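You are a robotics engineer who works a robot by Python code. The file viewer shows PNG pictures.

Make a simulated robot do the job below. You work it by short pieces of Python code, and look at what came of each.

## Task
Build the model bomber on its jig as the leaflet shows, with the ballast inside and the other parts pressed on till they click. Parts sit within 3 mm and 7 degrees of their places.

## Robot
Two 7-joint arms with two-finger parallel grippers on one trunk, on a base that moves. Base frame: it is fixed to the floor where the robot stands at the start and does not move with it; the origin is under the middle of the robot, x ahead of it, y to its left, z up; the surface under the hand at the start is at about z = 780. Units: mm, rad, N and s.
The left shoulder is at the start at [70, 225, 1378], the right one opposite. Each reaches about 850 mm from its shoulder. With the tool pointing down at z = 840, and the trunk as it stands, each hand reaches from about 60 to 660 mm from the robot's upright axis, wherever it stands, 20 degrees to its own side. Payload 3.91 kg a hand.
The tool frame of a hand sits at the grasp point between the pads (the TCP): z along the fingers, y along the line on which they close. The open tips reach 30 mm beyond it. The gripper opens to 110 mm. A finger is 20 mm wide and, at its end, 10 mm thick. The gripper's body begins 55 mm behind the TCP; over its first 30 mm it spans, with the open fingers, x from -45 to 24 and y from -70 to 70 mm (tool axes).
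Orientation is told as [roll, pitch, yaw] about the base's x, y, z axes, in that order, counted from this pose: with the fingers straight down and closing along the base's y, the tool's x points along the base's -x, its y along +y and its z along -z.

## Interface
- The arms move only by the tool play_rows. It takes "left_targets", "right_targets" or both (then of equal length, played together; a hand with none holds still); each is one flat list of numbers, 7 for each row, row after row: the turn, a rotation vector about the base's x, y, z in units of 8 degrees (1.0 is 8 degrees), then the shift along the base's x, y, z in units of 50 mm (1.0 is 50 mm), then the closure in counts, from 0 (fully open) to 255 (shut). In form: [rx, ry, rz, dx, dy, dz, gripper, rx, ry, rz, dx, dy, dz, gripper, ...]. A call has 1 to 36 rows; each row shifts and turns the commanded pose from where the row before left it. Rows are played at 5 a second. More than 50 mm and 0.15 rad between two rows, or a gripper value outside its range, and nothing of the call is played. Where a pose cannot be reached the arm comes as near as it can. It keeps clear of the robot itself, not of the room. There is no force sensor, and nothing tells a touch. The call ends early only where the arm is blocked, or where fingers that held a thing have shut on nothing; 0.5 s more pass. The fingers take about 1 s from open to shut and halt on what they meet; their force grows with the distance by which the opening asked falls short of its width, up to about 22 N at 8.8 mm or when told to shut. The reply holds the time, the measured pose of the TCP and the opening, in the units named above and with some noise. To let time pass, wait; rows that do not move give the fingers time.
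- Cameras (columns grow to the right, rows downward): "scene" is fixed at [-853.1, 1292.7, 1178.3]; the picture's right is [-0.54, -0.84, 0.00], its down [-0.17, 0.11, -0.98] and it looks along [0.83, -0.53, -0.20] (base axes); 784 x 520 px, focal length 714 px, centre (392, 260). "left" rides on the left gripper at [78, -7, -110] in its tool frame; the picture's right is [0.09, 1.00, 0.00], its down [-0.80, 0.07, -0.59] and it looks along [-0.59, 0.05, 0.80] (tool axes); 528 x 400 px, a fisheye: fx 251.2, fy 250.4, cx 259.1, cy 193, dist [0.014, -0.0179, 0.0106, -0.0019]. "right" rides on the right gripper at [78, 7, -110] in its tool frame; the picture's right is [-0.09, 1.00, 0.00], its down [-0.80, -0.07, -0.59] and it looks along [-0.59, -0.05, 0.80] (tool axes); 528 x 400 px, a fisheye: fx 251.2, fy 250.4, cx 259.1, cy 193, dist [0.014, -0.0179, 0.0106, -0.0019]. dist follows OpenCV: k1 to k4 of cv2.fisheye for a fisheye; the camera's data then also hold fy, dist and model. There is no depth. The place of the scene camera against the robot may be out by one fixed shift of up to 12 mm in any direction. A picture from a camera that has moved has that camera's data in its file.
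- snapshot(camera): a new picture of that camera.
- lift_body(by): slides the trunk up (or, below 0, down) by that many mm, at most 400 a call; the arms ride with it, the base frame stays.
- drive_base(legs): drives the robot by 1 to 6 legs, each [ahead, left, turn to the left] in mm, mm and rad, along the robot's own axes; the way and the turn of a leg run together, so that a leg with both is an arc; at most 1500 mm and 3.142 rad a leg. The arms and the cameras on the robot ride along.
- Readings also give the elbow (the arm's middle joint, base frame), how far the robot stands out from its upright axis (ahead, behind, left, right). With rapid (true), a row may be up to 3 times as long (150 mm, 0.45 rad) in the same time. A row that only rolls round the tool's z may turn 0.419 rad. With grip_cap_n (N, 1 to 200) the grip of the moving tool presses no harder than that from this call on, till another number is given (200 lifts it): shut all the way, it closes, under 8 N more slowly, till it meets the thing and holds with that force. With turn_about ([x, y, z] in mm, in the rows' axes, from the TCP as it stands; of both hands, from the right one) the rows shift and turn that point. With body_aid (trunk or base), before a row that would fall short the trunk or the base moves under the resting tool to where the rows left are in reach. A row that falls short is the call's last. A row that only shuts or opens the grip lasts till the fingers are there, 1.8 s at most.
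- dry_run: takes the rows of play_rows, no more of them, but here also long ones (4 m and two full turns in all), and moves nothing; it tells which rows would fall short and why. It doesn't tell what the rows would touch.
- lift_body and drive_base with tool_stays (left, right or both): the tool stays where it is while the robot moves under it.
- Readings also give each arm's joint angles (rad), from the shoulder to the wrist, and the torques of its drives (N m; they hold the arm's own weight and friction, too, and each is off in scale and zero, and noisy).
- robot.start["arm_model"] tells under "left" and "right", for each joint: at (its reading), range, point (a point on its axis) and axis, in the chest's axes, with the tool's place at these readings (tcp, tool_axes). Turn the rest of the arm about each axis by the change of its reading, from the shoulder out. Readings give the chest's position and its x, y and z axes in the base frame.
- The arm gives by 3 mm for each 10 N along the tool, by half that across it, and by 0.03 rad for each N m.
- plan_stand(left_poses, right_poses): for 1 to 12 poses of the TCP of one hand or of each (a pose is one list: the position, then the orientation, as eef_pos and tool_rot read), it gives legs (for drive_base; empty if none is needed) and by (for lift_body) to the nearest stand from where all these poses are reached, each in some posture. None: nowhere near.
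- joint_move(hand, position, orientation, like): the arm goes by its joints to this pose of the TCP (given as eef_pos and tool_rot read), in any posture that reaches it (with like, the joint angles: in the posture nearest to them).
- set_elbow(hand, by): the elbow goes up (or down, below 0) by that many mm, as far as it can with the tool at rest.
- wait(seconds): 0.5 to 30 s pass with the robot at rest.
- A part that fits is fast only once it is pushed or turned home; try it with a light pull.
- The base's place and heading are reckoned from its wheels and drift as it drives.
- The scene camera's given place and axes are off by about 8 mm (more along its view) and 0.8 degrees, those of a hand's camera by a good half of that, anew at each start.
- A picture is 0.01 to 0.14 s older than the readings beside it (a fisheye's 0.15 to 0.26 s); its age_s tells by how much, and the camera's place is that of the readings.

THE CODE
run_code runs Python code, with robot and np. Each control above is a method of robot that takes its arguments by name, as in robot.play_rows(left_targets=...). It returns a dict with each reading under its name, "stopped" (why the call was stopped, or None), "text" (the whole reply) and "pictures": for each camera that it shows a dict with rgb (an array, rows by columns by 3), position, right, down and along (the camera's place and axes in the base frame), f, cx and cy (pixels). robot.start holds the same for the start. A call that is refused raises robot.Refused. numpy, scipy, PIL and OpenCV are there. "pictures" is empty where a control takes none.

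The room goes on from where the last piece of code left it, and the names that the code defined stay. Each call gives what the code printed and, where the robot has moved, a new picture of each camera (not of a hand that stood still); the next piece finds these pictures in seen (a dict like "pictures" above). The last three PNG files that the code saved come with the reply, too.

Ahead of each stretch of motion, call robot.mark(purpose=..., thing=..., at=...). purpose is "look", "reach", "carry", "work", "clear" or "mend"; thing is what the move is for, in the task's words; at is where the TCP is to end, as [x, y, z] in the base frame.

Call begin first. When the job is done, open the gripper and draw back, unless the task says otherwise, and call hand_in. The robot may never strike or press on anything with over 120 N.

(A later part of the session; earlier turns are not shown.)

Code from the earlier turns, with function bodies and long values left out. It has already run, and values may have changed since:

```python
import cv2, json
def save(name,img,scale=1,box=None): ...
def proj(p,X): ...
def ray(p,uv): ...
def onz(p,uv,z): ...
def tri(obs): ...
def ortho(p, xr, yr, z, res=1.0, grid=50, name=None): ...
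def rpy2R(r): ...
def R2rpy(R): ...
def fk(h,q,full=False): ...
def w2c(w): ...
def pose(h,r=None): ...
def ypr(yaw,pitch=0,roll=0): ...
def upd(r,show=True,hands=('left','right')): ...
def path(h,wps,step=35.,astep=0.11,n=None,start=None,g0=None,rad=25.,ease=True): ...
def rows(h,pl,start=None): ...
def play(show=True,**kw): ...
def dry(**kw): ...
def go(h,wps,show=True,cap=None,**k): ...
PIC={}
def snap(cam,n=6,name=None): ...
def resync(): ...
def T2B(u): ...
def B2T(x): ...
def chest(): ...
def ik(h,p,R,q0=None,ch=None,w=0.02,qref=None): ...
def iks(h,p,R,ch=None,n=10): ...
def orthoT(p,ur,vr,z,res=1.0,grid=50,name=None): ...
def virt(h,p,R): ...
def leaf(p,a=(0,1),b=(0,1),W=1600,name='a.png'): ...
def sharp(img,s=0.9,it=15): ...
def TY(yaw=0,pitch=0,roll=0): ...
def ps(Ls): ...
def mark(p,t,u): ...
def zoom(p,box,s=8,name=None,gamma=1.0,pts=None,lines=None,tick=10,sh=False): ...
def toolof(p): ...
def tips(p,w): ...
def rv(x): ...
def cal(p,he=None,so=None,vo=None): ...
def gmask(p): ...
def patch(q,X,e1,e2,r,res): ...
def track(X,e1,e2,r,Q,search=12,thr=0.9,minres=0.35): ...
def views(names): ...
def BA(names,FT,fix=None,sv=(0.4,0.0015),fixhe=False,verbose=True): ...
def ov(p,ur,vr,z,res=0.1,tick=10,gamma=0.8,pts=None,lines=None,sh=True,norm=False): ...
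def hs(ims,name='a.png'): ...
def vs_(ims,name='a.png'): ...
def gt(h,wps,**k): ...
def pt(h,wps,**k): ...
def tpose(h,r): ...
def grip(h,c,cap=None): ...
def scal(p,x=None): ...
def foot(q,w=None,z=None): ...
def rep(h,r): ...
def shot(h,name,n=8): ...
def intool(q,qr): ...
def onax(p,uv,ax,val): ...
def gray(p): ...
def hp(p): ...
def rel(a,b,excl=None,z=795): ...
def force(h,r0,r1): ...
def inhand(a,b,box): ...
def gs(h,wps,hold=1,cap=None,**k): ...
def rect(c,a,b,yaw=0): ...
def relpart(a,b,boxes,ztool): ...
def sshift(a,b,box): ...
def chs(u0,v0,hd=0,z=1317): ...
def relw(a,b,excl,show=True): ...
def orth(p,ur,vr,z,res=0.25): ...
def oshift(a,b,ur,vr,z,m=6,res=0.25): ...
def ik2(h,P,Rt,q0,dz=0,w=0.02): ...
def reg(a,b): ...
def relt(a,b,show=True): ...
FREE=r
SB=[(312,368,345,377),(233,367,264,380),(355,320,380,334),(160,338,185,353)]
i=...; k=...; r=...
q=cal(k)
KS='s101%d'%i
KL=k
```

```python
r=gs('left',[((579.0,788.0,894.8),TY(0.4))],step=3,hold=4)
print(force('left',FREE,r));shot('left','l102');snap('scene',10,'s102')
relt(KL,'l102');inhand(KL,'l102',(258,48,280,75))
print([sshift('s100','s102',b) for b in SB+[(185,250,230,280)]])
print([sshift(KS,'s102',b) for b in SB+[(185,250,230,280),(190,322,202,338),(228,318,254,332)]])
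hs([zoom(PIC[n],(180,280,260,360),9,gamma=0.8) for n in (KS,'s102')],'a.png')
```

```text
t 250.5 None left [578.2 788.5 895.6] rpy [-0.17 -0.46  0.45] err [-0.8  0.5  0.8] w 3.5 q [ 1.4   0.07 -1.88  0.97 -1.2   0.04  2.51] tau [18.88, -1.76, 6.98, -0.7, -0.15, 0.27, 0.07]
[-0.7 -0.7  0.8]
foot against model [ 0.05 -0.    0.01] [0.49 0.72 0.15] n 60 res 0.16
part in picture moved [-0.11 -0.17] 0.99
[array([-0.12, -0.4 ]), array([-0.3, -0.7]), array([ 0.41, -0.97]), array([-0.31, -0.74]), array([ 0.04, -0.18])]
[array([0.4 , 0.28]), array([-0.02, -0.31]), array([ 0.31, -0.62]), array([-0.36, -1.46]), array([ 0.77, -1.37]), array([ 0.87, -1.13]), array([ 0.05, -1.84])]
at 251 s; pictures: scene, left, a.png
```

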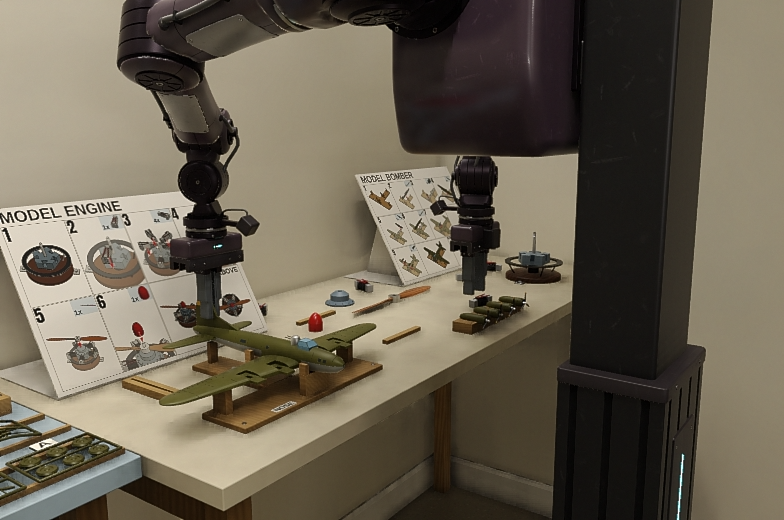

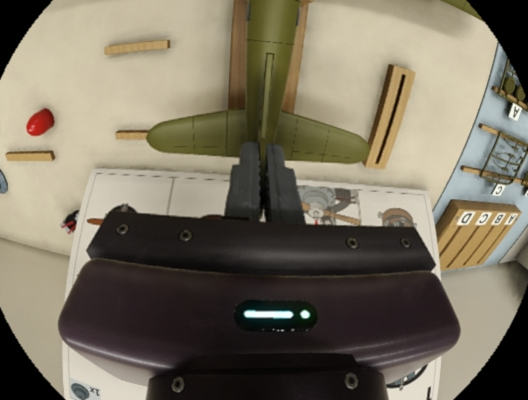

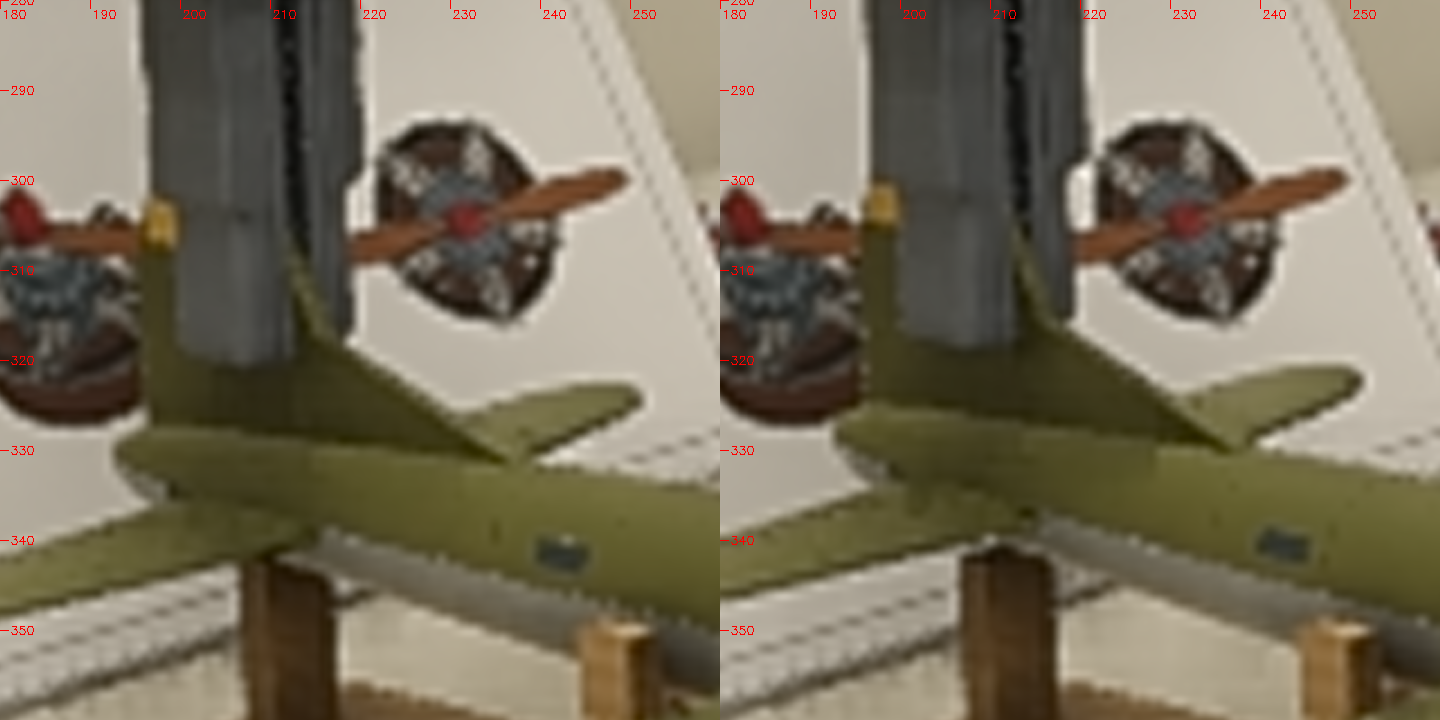

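```python
r=gs('left',[((579.0,788.0,892.0),TY(0.4))],step=3,hold=1)
mark('clear','fin',(460,1150,990))
r=grip('left',w2c(26))
r=gs('left',[((579,788,965),TY(0)),((460,1150,990),TY(0))],step=36,rad=15,hold=1)
snap('scene',10,'s103');print([sshift('s99','s103',b) for b in SB])
shot('right','r103');q=cal('r103');print(q['t'],q['position'])
vs_([ov('r103',(285,380),(170,395),806,0.15),ov('r81',(285,380),(170,395),806,0.15)],'a.png')
```

```text
t 251.0 None left [578.5 787.5 892.4] rpy [ 0.   -0.23  0.27] err [-0.5 -0.5  0.4] w 3.5 q [ 1.4   0.06 -1.89  0.95 -1.2   0.04  2.5 ] tau [18.57, -2.16, 6.54, 0.01, 0.06, 0.33, 0.18]
t 252.0 None left [577.9 787.2 892.6] rpy [ 0.11 -0.17  0.27] err [-1.1 -0.8  0.6] w 26.2 q [ 1.4   0.06 -1.89  0.95 -1.2   0.04  2.5 ] tau [18.28, -1.52, 6.17, -0.91, 0.03, 0.07, 0.06]
t 255.9 None left [ 460.9 1149.1  992.1] rpy [ 0.   -0.17  0.27] err [ 0.9 -0.9  2.1] w 26.2 q [ 1.78  1.26 -2.01  1.79 -1.32  0.01  2.1 ] tau [10.85, -3.09, 8.74, -0.44, -0.05, 0.1, 0.15]
[array([-0.78,  0.24]), array([-0.67, -0.06]), array([1.3 , 0.22]), array([-0.09, -0.13])]
[335.01074959 358.0590964  884.35600659] [412.64743706 349.69046687 998.00908175]
at 256 s; pictures: scene, left, a.png
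```

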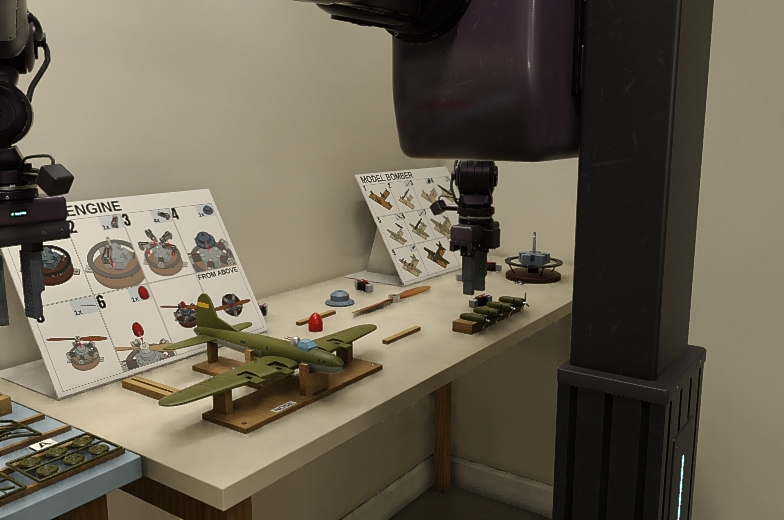

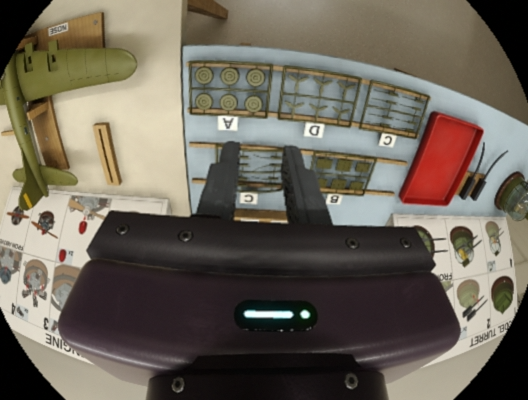

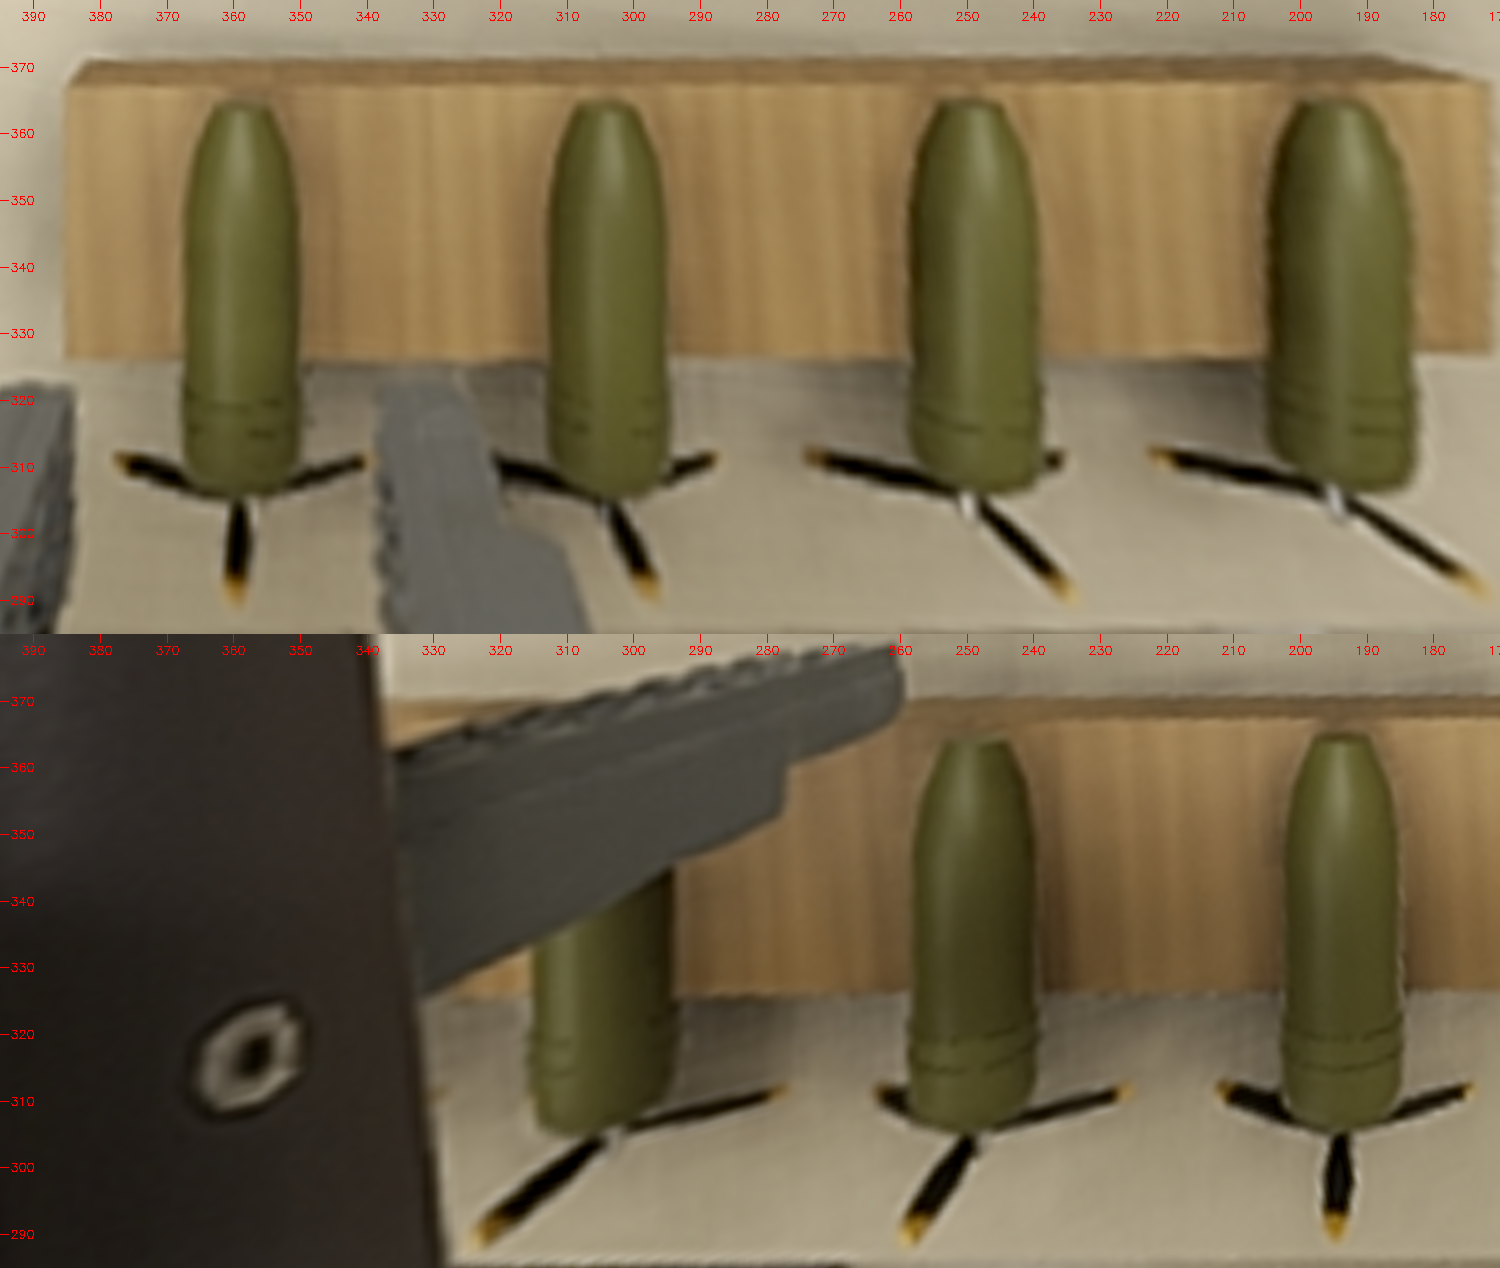

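```python
snap('scene',24,'s104');zoom(PIC['s104'],(228,330,345,392),12,'a.png',gamma=0.8,sh=True)
vs_([ov('r80',(355,420),(670,905),830,0.16),ov('r68',(355,420),(670,905),830,0.16),ov('r57',(355,420),(670,905),830,0.16)],'b.png')
for k in ('r80','r68','r57'): print(cal(k)['position'])
```

```text
[ 313.11285189  795.3119945  1023.63463516]
[ 351.88756387  751.43668006 1038.42645583]
[ 559.78124078  656.9948144  1029.06873193]
at 256 s; pictures: a.png, b.png
```

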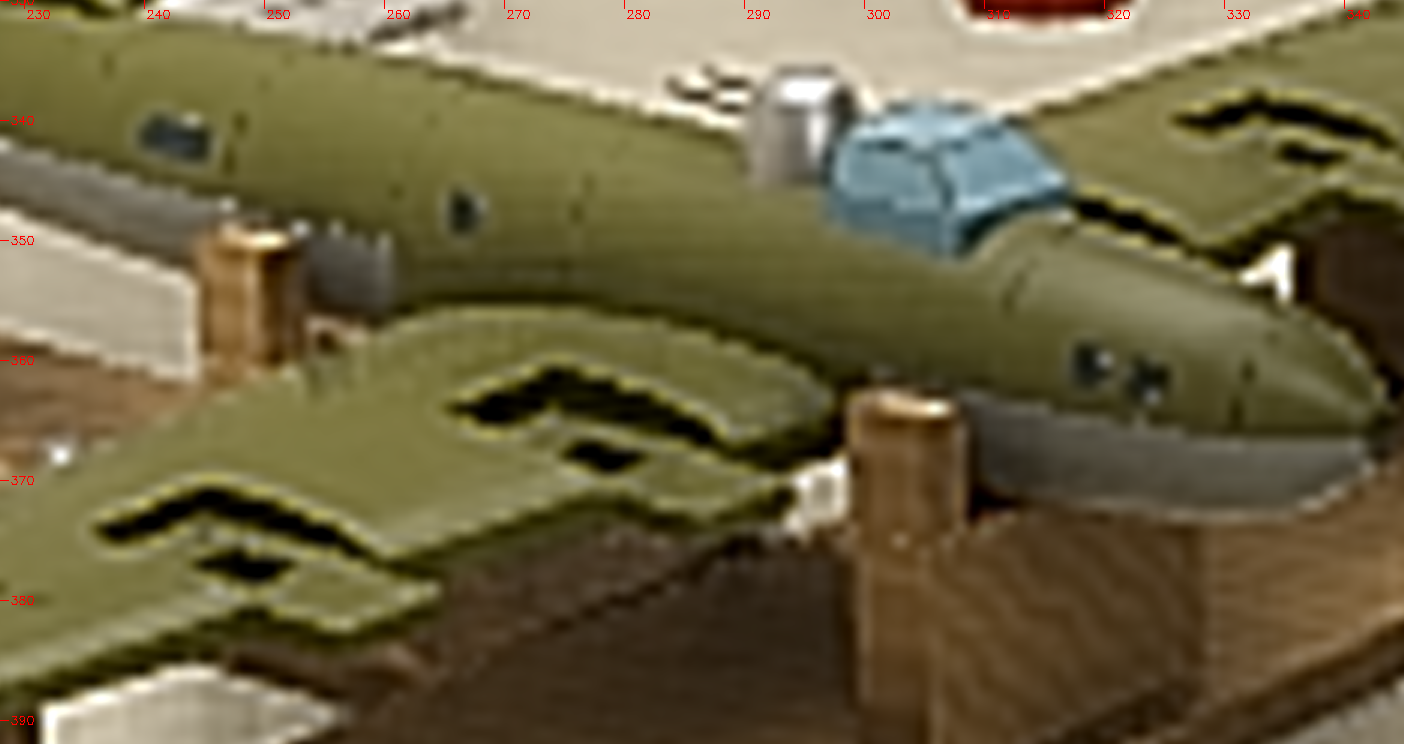

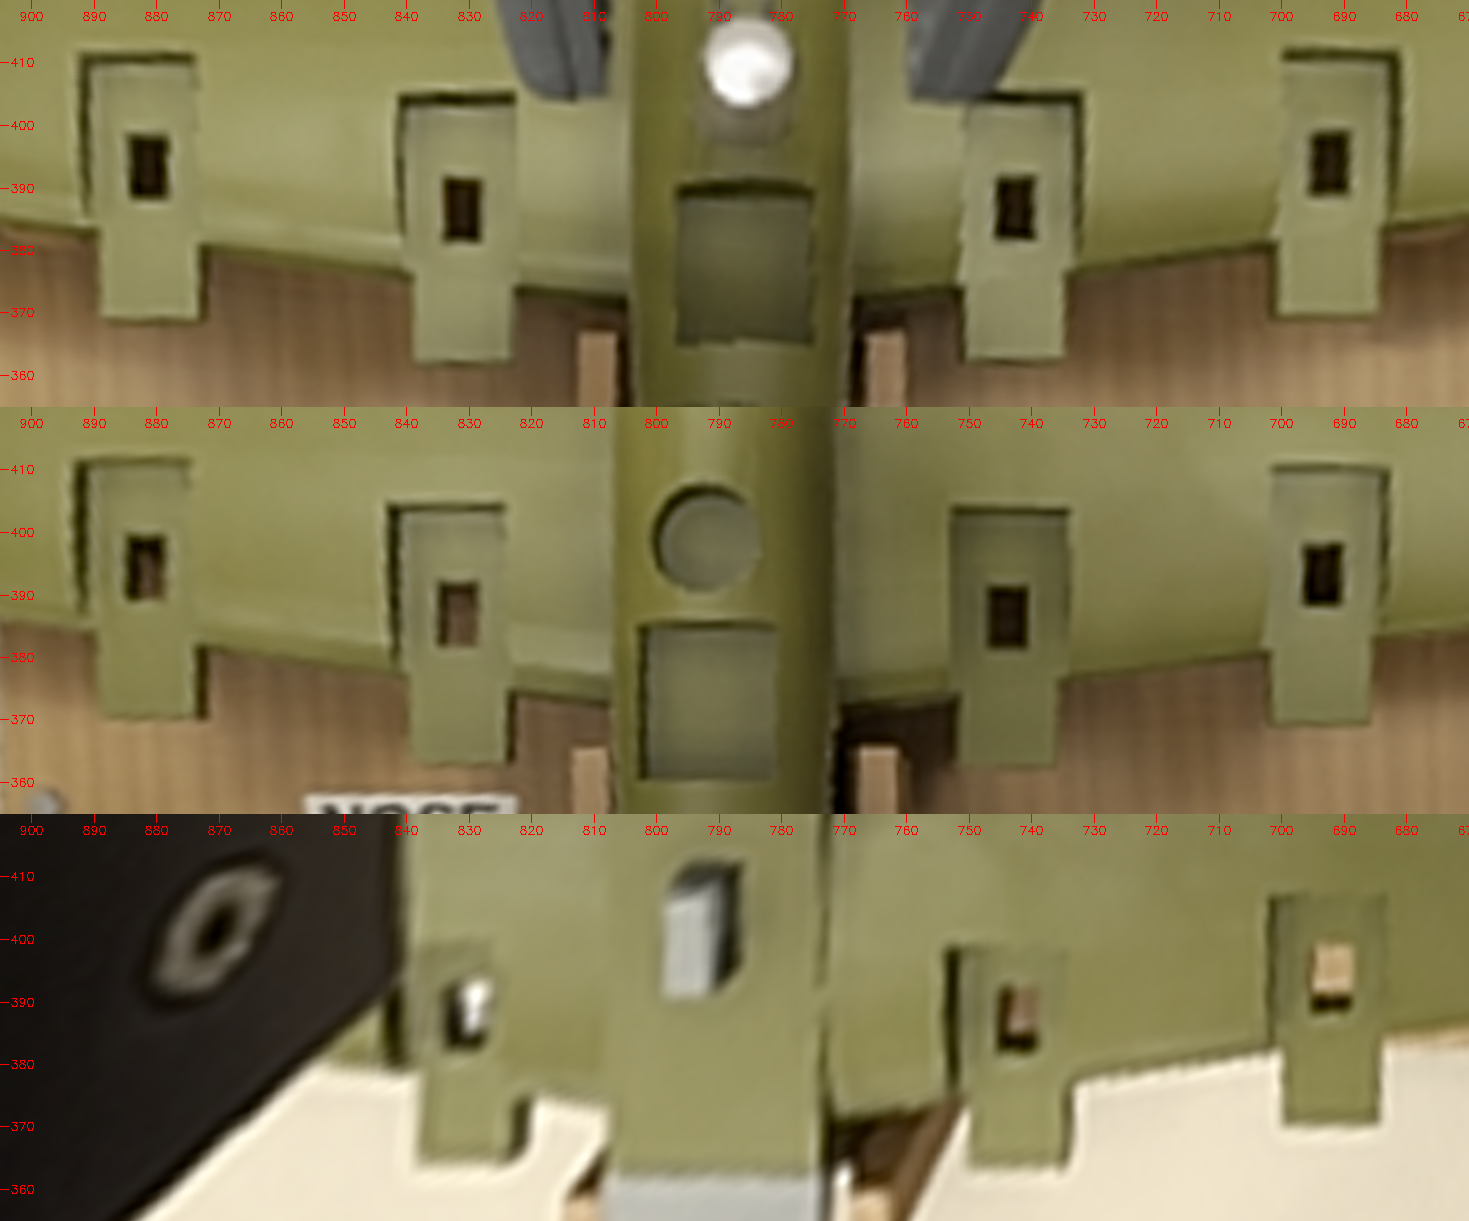

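```python
mark('reach','engine nacelle',(336.5,359,834.7))
r=gs('right',[((336.3,358.2,855),TY(180),w2c(28)),((336.3,358.2,834.0),TY(180),w2c(26))],step=14,hold=4)
shot('right','r105');q=cal('r105');print(q['t'],q['position'])
hs([ov('r105',(285,380),(325,392),z,0.1,lines=foot(q),tick=5) for z in (800,805.5)],'a.png')
```

```text
t 257.8 None right [337.6 360.  833.2] rpy [   0.      0.17 -179.81] err [ 1.3  1.8 -0.8] w 25.3 q [ 1.44  1.41 -2.22  1.87 -0.81 -0.23 -1.2 ] tau [7.88, 1.95, 6.72, 0.82, 0.09, 0.11, -0.02]
[337.21578606 359.66886104 832.48485978] [414.33938046 351.80109922 946.52239836]
at 258 s; pictures: scene, right, a.png
```

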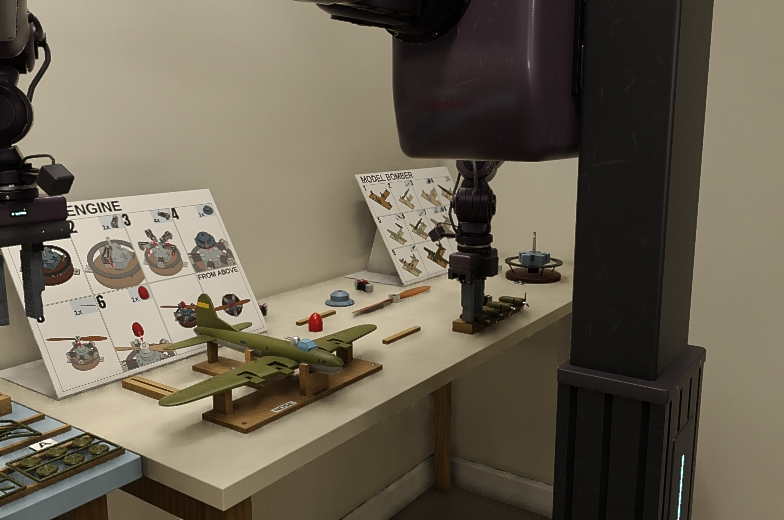

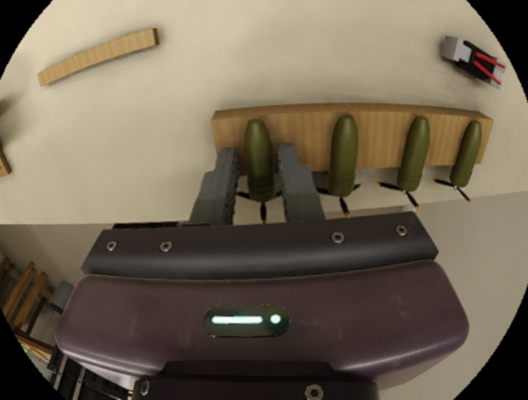

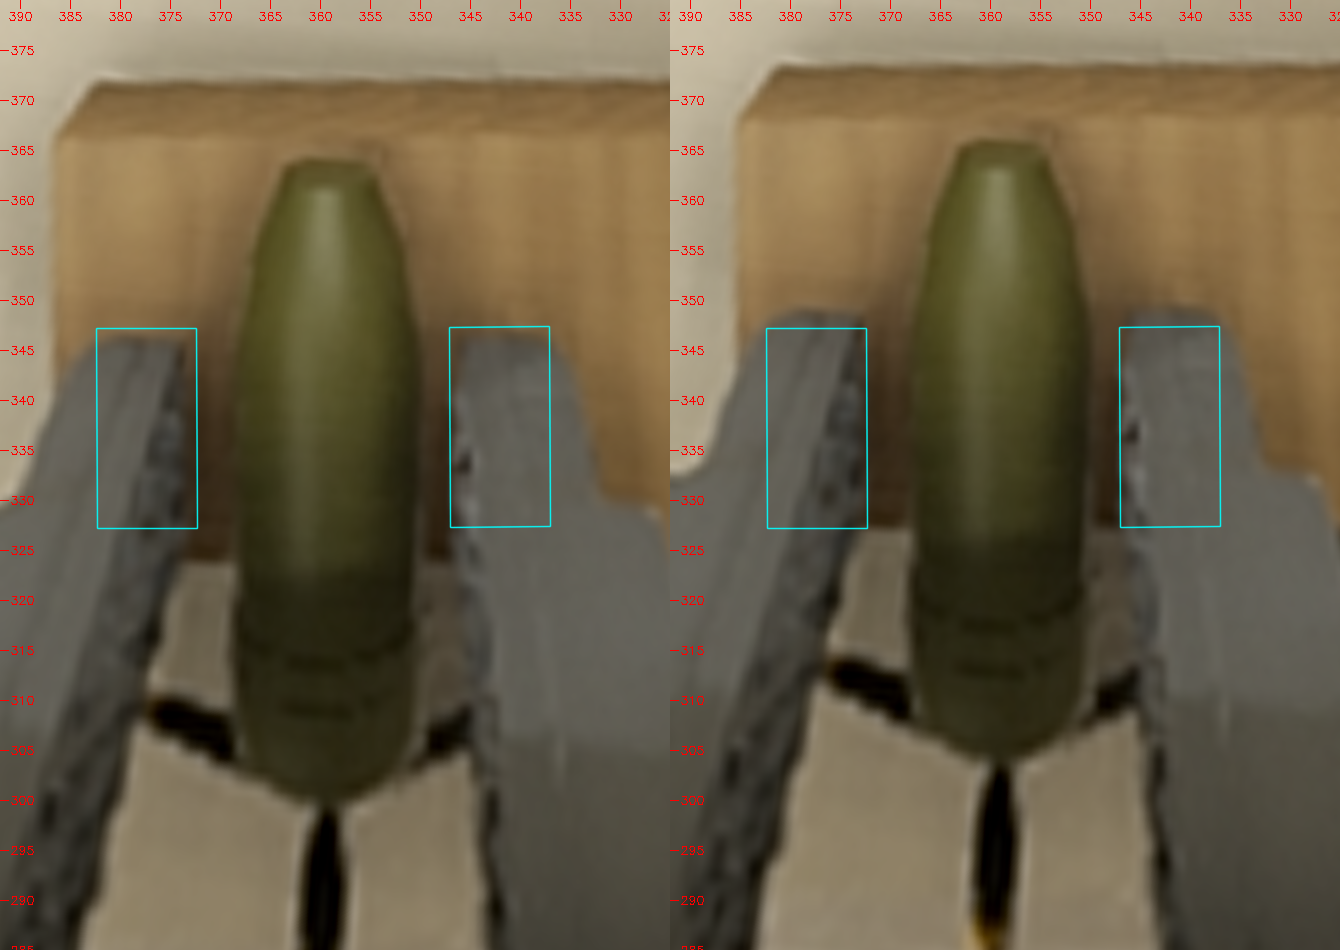

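```python
def edges(k,ur,vr,z,ax):
    o=orth(k,ur,vr,z,0.1);pr=o.mean(1-ax);g=np.abs(np.gradient(cv2.GaussianBlur(pr[:,None],(1,0),0,sigmaY=4).ravel()));i=g[5:-5].argmax()+5
    return round((ur[1] if ax==0 else vr[1])-i*0.1,2)
for k in ('r103','r105'):
    print(k,edges(k,(352,362),(380,392),800,1),edges(k,(335,360),(158,174),800,1),edges(k,(318,330),(270,284),800,0),edges(k,(362,369),(270,284),800,0))
print([oshift('r103','r105',(335,368),(v-12,v+12),805.5) for v in (304,249,194)])
vs_([ov('r105',(285,380),(160,395),z,0.16) for z in (800,805.5)],'a.png')
```

```text
r103 386.8 165.4 319.0 366.0
r105 386.9 164.5 323.8 366.8
[array([1.46, 0.04, 0.95]), array([1.66, 0.16, 0.88]), array([1.77, 0.37, 0.85])]
at 258 s; pictures: a.png
```

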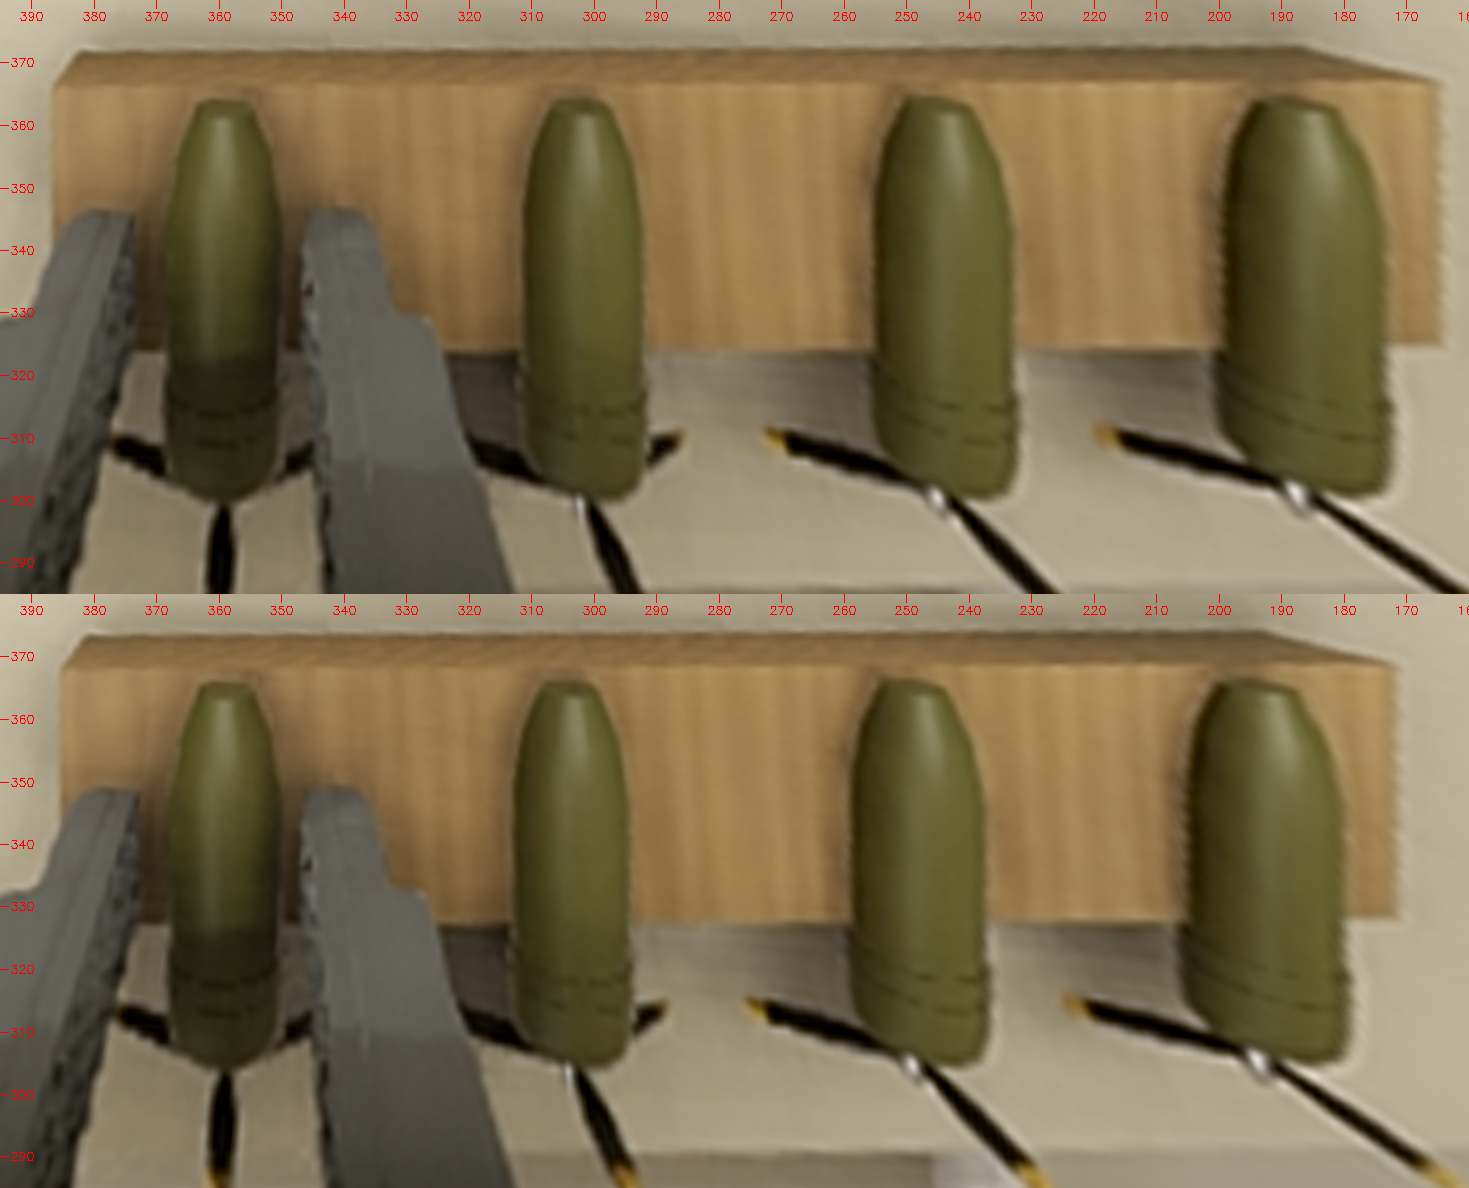

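```python
r=gs('right',[((332.2,358.0,836.5),TY(180),w2c(23))],step=14,hold=3)
shot('right','r106');q=cal('r106');print(q['t'],q['position'])
def rackz(k):
    q=cal(k);a,b=edges(k,(354,363),(380,392),800,1),edges(k,(335,360),(158,174),800,1);c=q['position'][2];z=c-(c-800)*220/(a-b)
    print(k,'rack ends',a,b,'top',round(z,2),'tips above rack',round(q['t'][2]-30-z,2),'rear edge',edges(k,(362,369),(270,284),z,0));return z
rackz('r105');zr=rackz('r106')
hs([ov('r106',(285,380),(325,392),z,0.1,lines=foot(q),tick=5) for z in (zr,zr+4.5)],'a.png')
```

```text
t 258.7 None right [333.3 359.4 835.1] rpy [   0.      0.06 -179.81] err [ 1.1  1.4 -1.4] w 22.3 q [ 1.44  1.43 -2.22  1.89 -0.82 -0.24 -1.21] tau [6.94, 1.76, 6.6, 0.93, 0.14, 0.09, -0.03]
[333.02642158 358.64292479 834.53051278] [410.32280338 350.68358879 948.44464284]
r105 rack ends 386.9 164.5 top 801.58 tips above rack 0.9 rear edge 367.3
r106 rack ends 385.7 165.6 top 800.07 tips above rack 4.46 rear edge 367.3
at 259 s; pictures: scene, right, a.png
```

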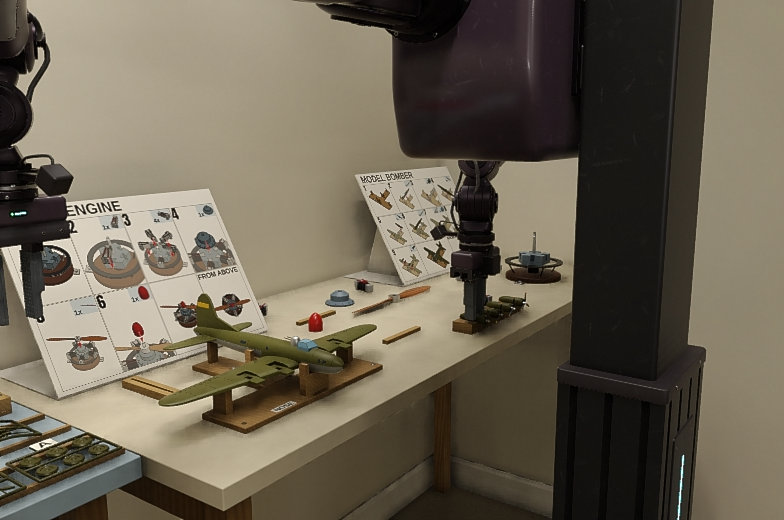

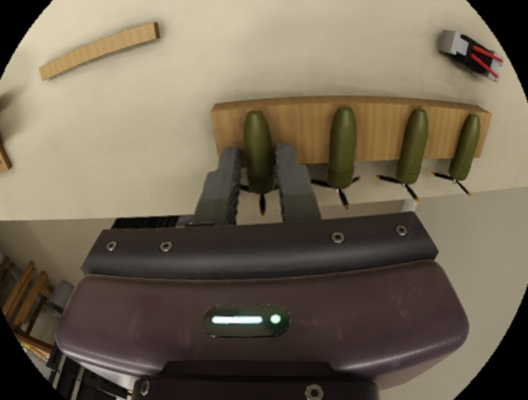

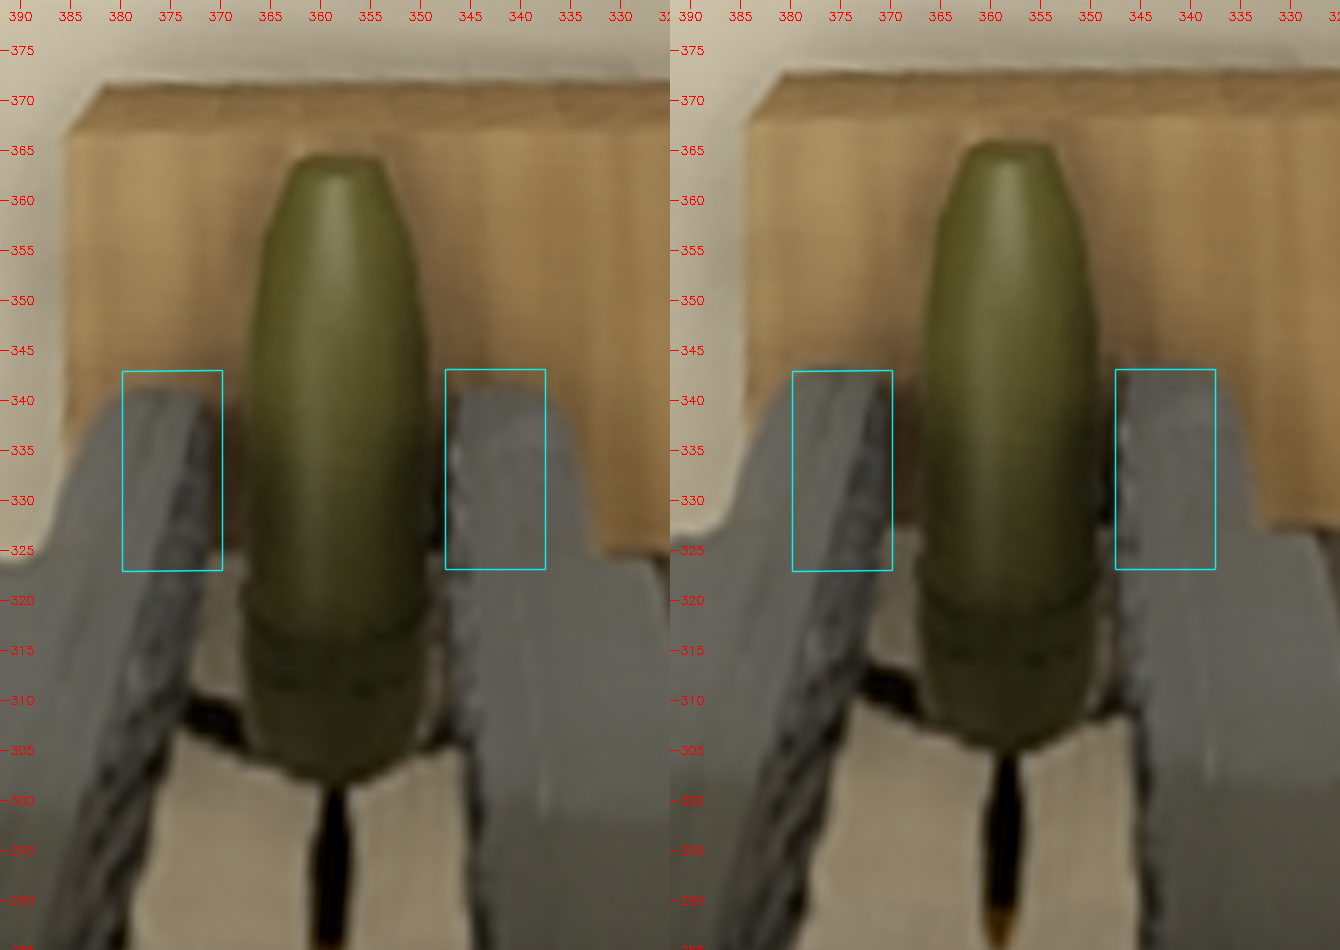

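```python
r=gs('right',[((332.3,357.7,835.4),TY(180),w2c(23))],step=14,hold=0)
r=grip('right',255)
shot('right','r107');q=cal('r107');print(q['t'],q['position']);zr=rackz('r107')
hs([ov('r107',(285,380),(325,392),z,0.1,lines=foot(q),tick=5) for z in (zr,zr+4.5)],'a.png')
```

```text
t 259.1 None right [333.  359.  834.9] rpy [   0.      0.06 -179.81] err [ 0.7  1.3 -0.5] w 22.3 q [ 1.44  1.43 -2.22  1.88 -0.82 -0.24 -1.21] tau [6.85, 1.46, 6.5, 0.61, 0.19, 0.17, -0.06]
t 260.1 None right [331.9 359.4 834.2] rpy [   0.      0.06 -179.81] err [-0.4  1.7 -1.2] w 16.5 q [ 1.44  1.43 -2.22  1.88 -0.82 -0.24 -1.21] tau [7.35, 2.03, 6.66, 0.99, 0.15, 0.12, -0.03]
[331.73784434 358.90916965 834.07434733] [409.02484886 350.94542532 947.99453169]
r107 rack ends 386.7 165.2 top 801.0 tips above rack 3.07 rear edge 366.3
at 260 s; pictures: scene, right, a.png
```

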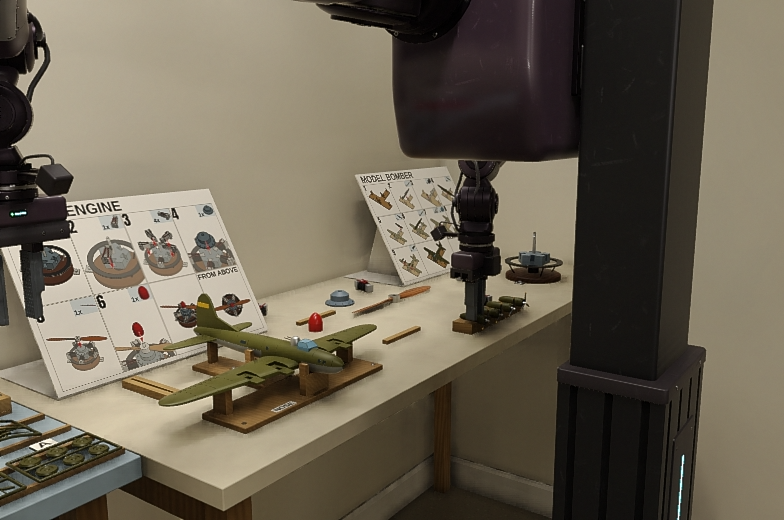

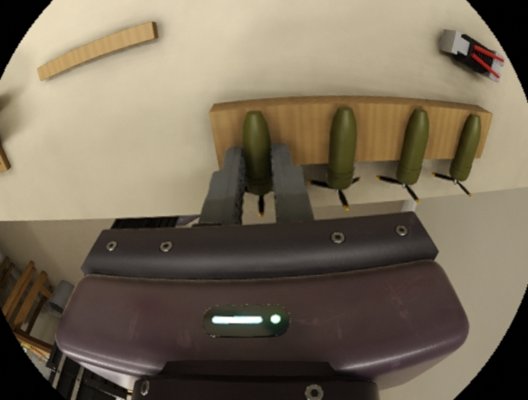

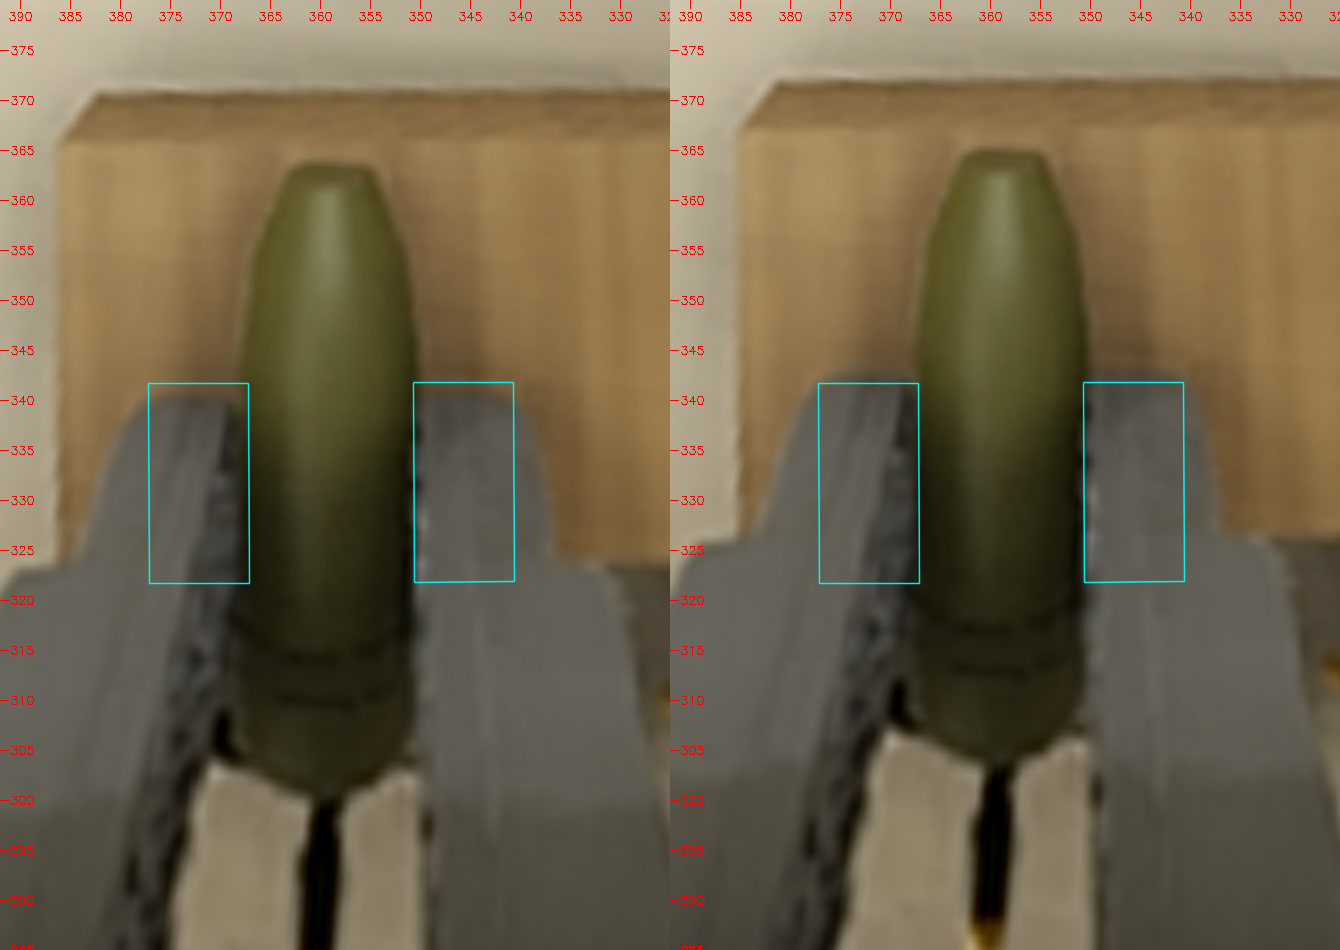

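```python
mark('carry','engine nacelle',(370,831,864))
r=gs('right',[((332.3,357.9,852),TY(180))],step=6,hold=0)
r=gs('right',[((335,395,875),TY(180))],step=22,hold=4)
shot('right','r108');snap('scene',16,'s108');q=cal('r108');print(q['t'],q['position']);inhand('r107','r108',(246,112,268,190))
hs([ov('r108',(300,380),(325,402),801,0.1,tick=5),zoom(PIC['s108'],(425,275,495,345),11,gamma=0.8,sh=True)],'a.png')
print([oshift('r107','r108',(335,368),(v-12,v+12),805.5) for v in (304,249,194)])
hs([zoom(PIC[n],(225,95,295,225),7) for n in ('r107','r108')],'b.png')
```

```text
t 261.4 None right [333.2 359.9 850.6] rpy [   0.     -0.06 -179.81] err [ 0.9  2.  -1.4] w 16.5 q [ 1.47  1.47 -2.19  1.92 -0.88 -0.24 -1.21] tau [7.45, 2.09, 7.09, 1.16, 0.06, 0.16, -0.08]
t 263.1 None right [336.1 397.8 873.3] rpy [   0.      0.06 -179.81] err [ 1.1  2.8 -1.7] w 16.5 q [ 1.49  1.44 -2.14  2.03 -0.97 -0.28 -1.08] tau [7.13, 1.66, 6.92, 1.06, 0.17, 0.13, -0.04]
[335.58295115 397.33826076 873.62752763] [413.02388484 389.4056396  987.44530307]
part in picture moved [0.05 0.27] 0.95
[array([0.1 , 1.37, 0.92]), array([-0.03,  1.21,  0.96]), array([-0.05,  0.86,  0.95])]
at 263 s; pictures: scene, right, a.png, b.png
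```

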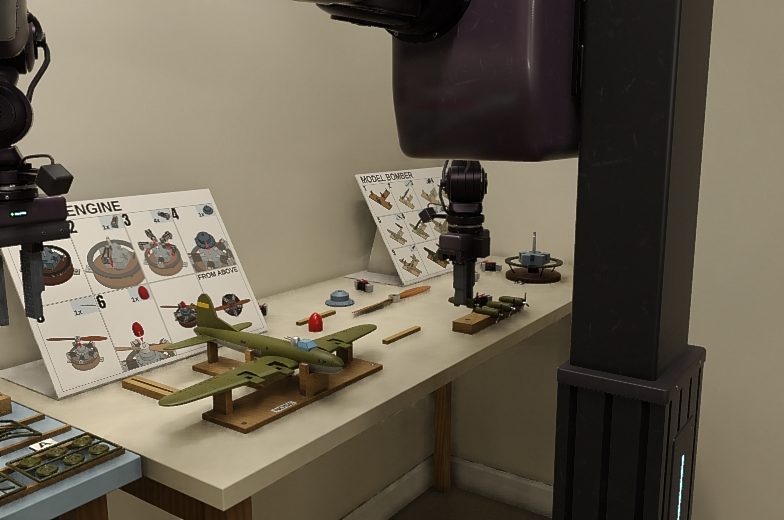

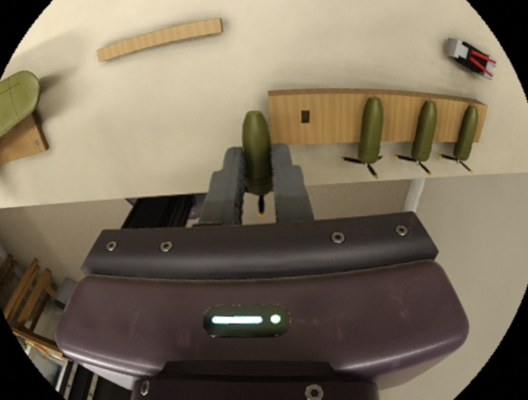

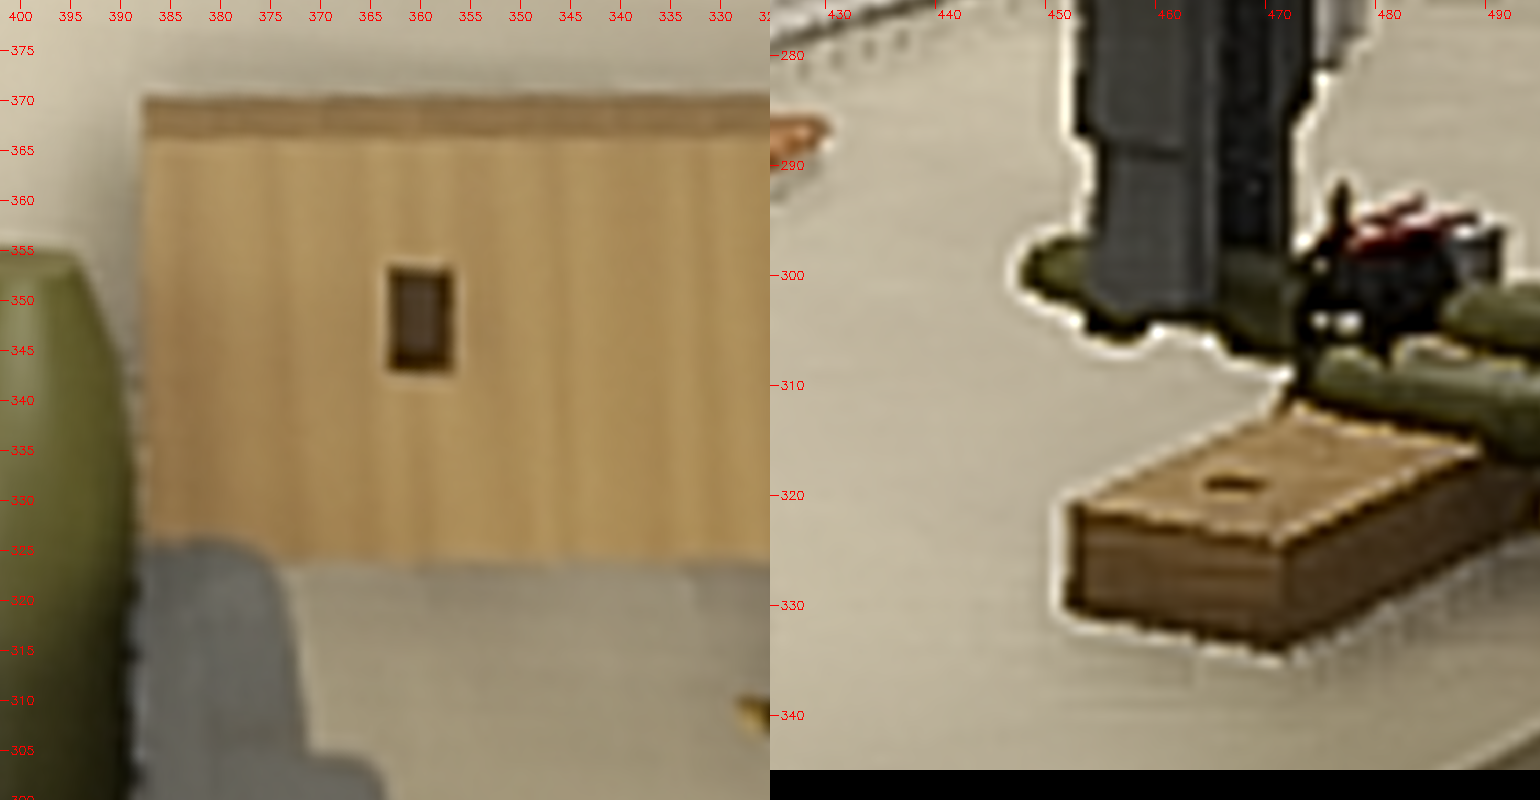

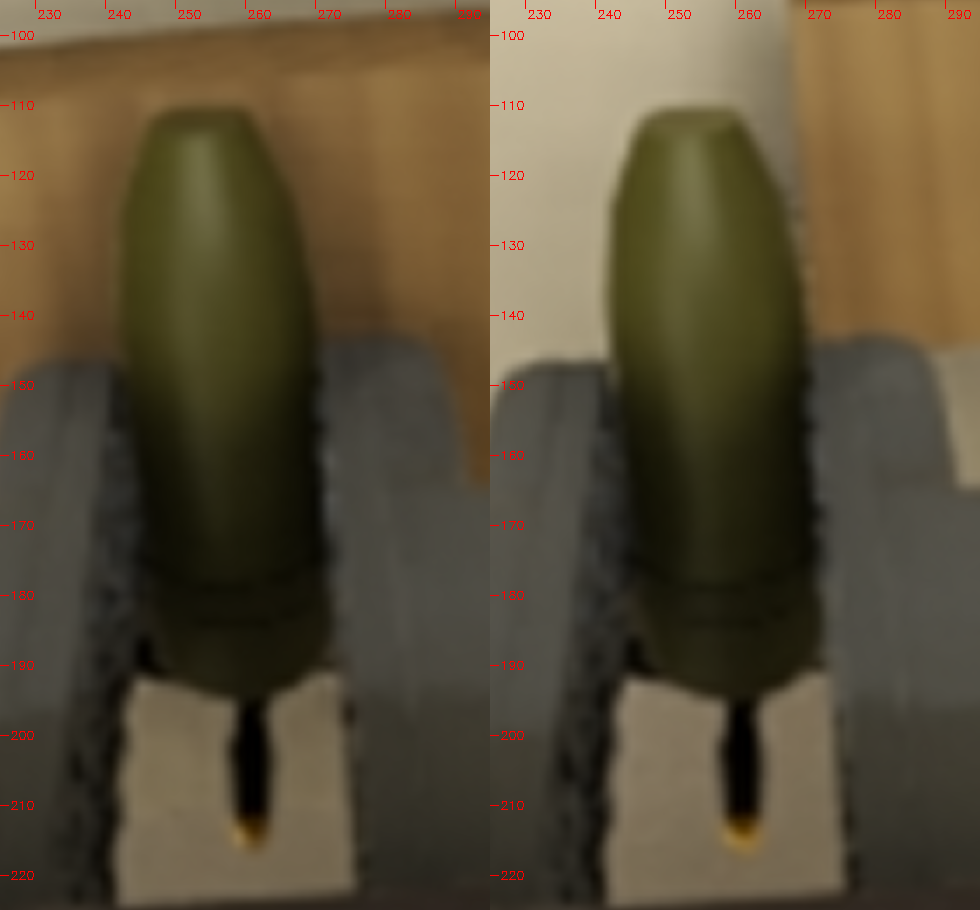

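```python
W=[((350,560,915),TY(180)),((370,826,917),TY(179.2)),((370.2,830.6,905),TY(179.2)),((370.2,830.6,875),TY(179.2))]
d=dry(right=pt('right',W+[((370.2,830.6,858),TY(179.2))],step=36,rad=10))
if 'every row' in d['text']:
    pl=pt('right',W[:3],step=36,rad=10);print([B2T(p[0]).round(0).tolist() for p in pl[-4:]])
    play(False,right=pl)
    r=gs('right',W[3:],step=10,hold=4);FREE=r
    shot('right','r109');snap('scene',10,'s109');q=cal('r109');print(q['t'],q['position']);inhand('r108','r109',(246,112,268,190))
    vs_([ov('r109',(340,425),(670,905),830,0.16),ov('r109',(340,425),(670,905),q['t'][2]-33.1,0.16)],'a.png')
```

```text
every row is in reach
[[365.0, 756.0, 916.0], [367.0, 791.0, 917.0], [370.0, 822.0, 916.0], [370.0, 831.0, 905.0]]
t 268.9 None right [369.5 830.9 876.4] rpy [  0.17   0.   179.22] err [-0.7  0.3  1.4] w 16.5 q [ 1.37 -0.04 -1.96  1.56 -1.19 -0.2   0.03] tau [14.43, -0.95, 8.4, 0.59, 0.1, 0.11, -0.03]
[369.63001341 831.20880903 875.94633049] [446.78682984 822.10340662 989.86923435]
part in picture moved [ 0.2  -0.13] 0.7
at 269 s; pictures: scene, right, a.png
```

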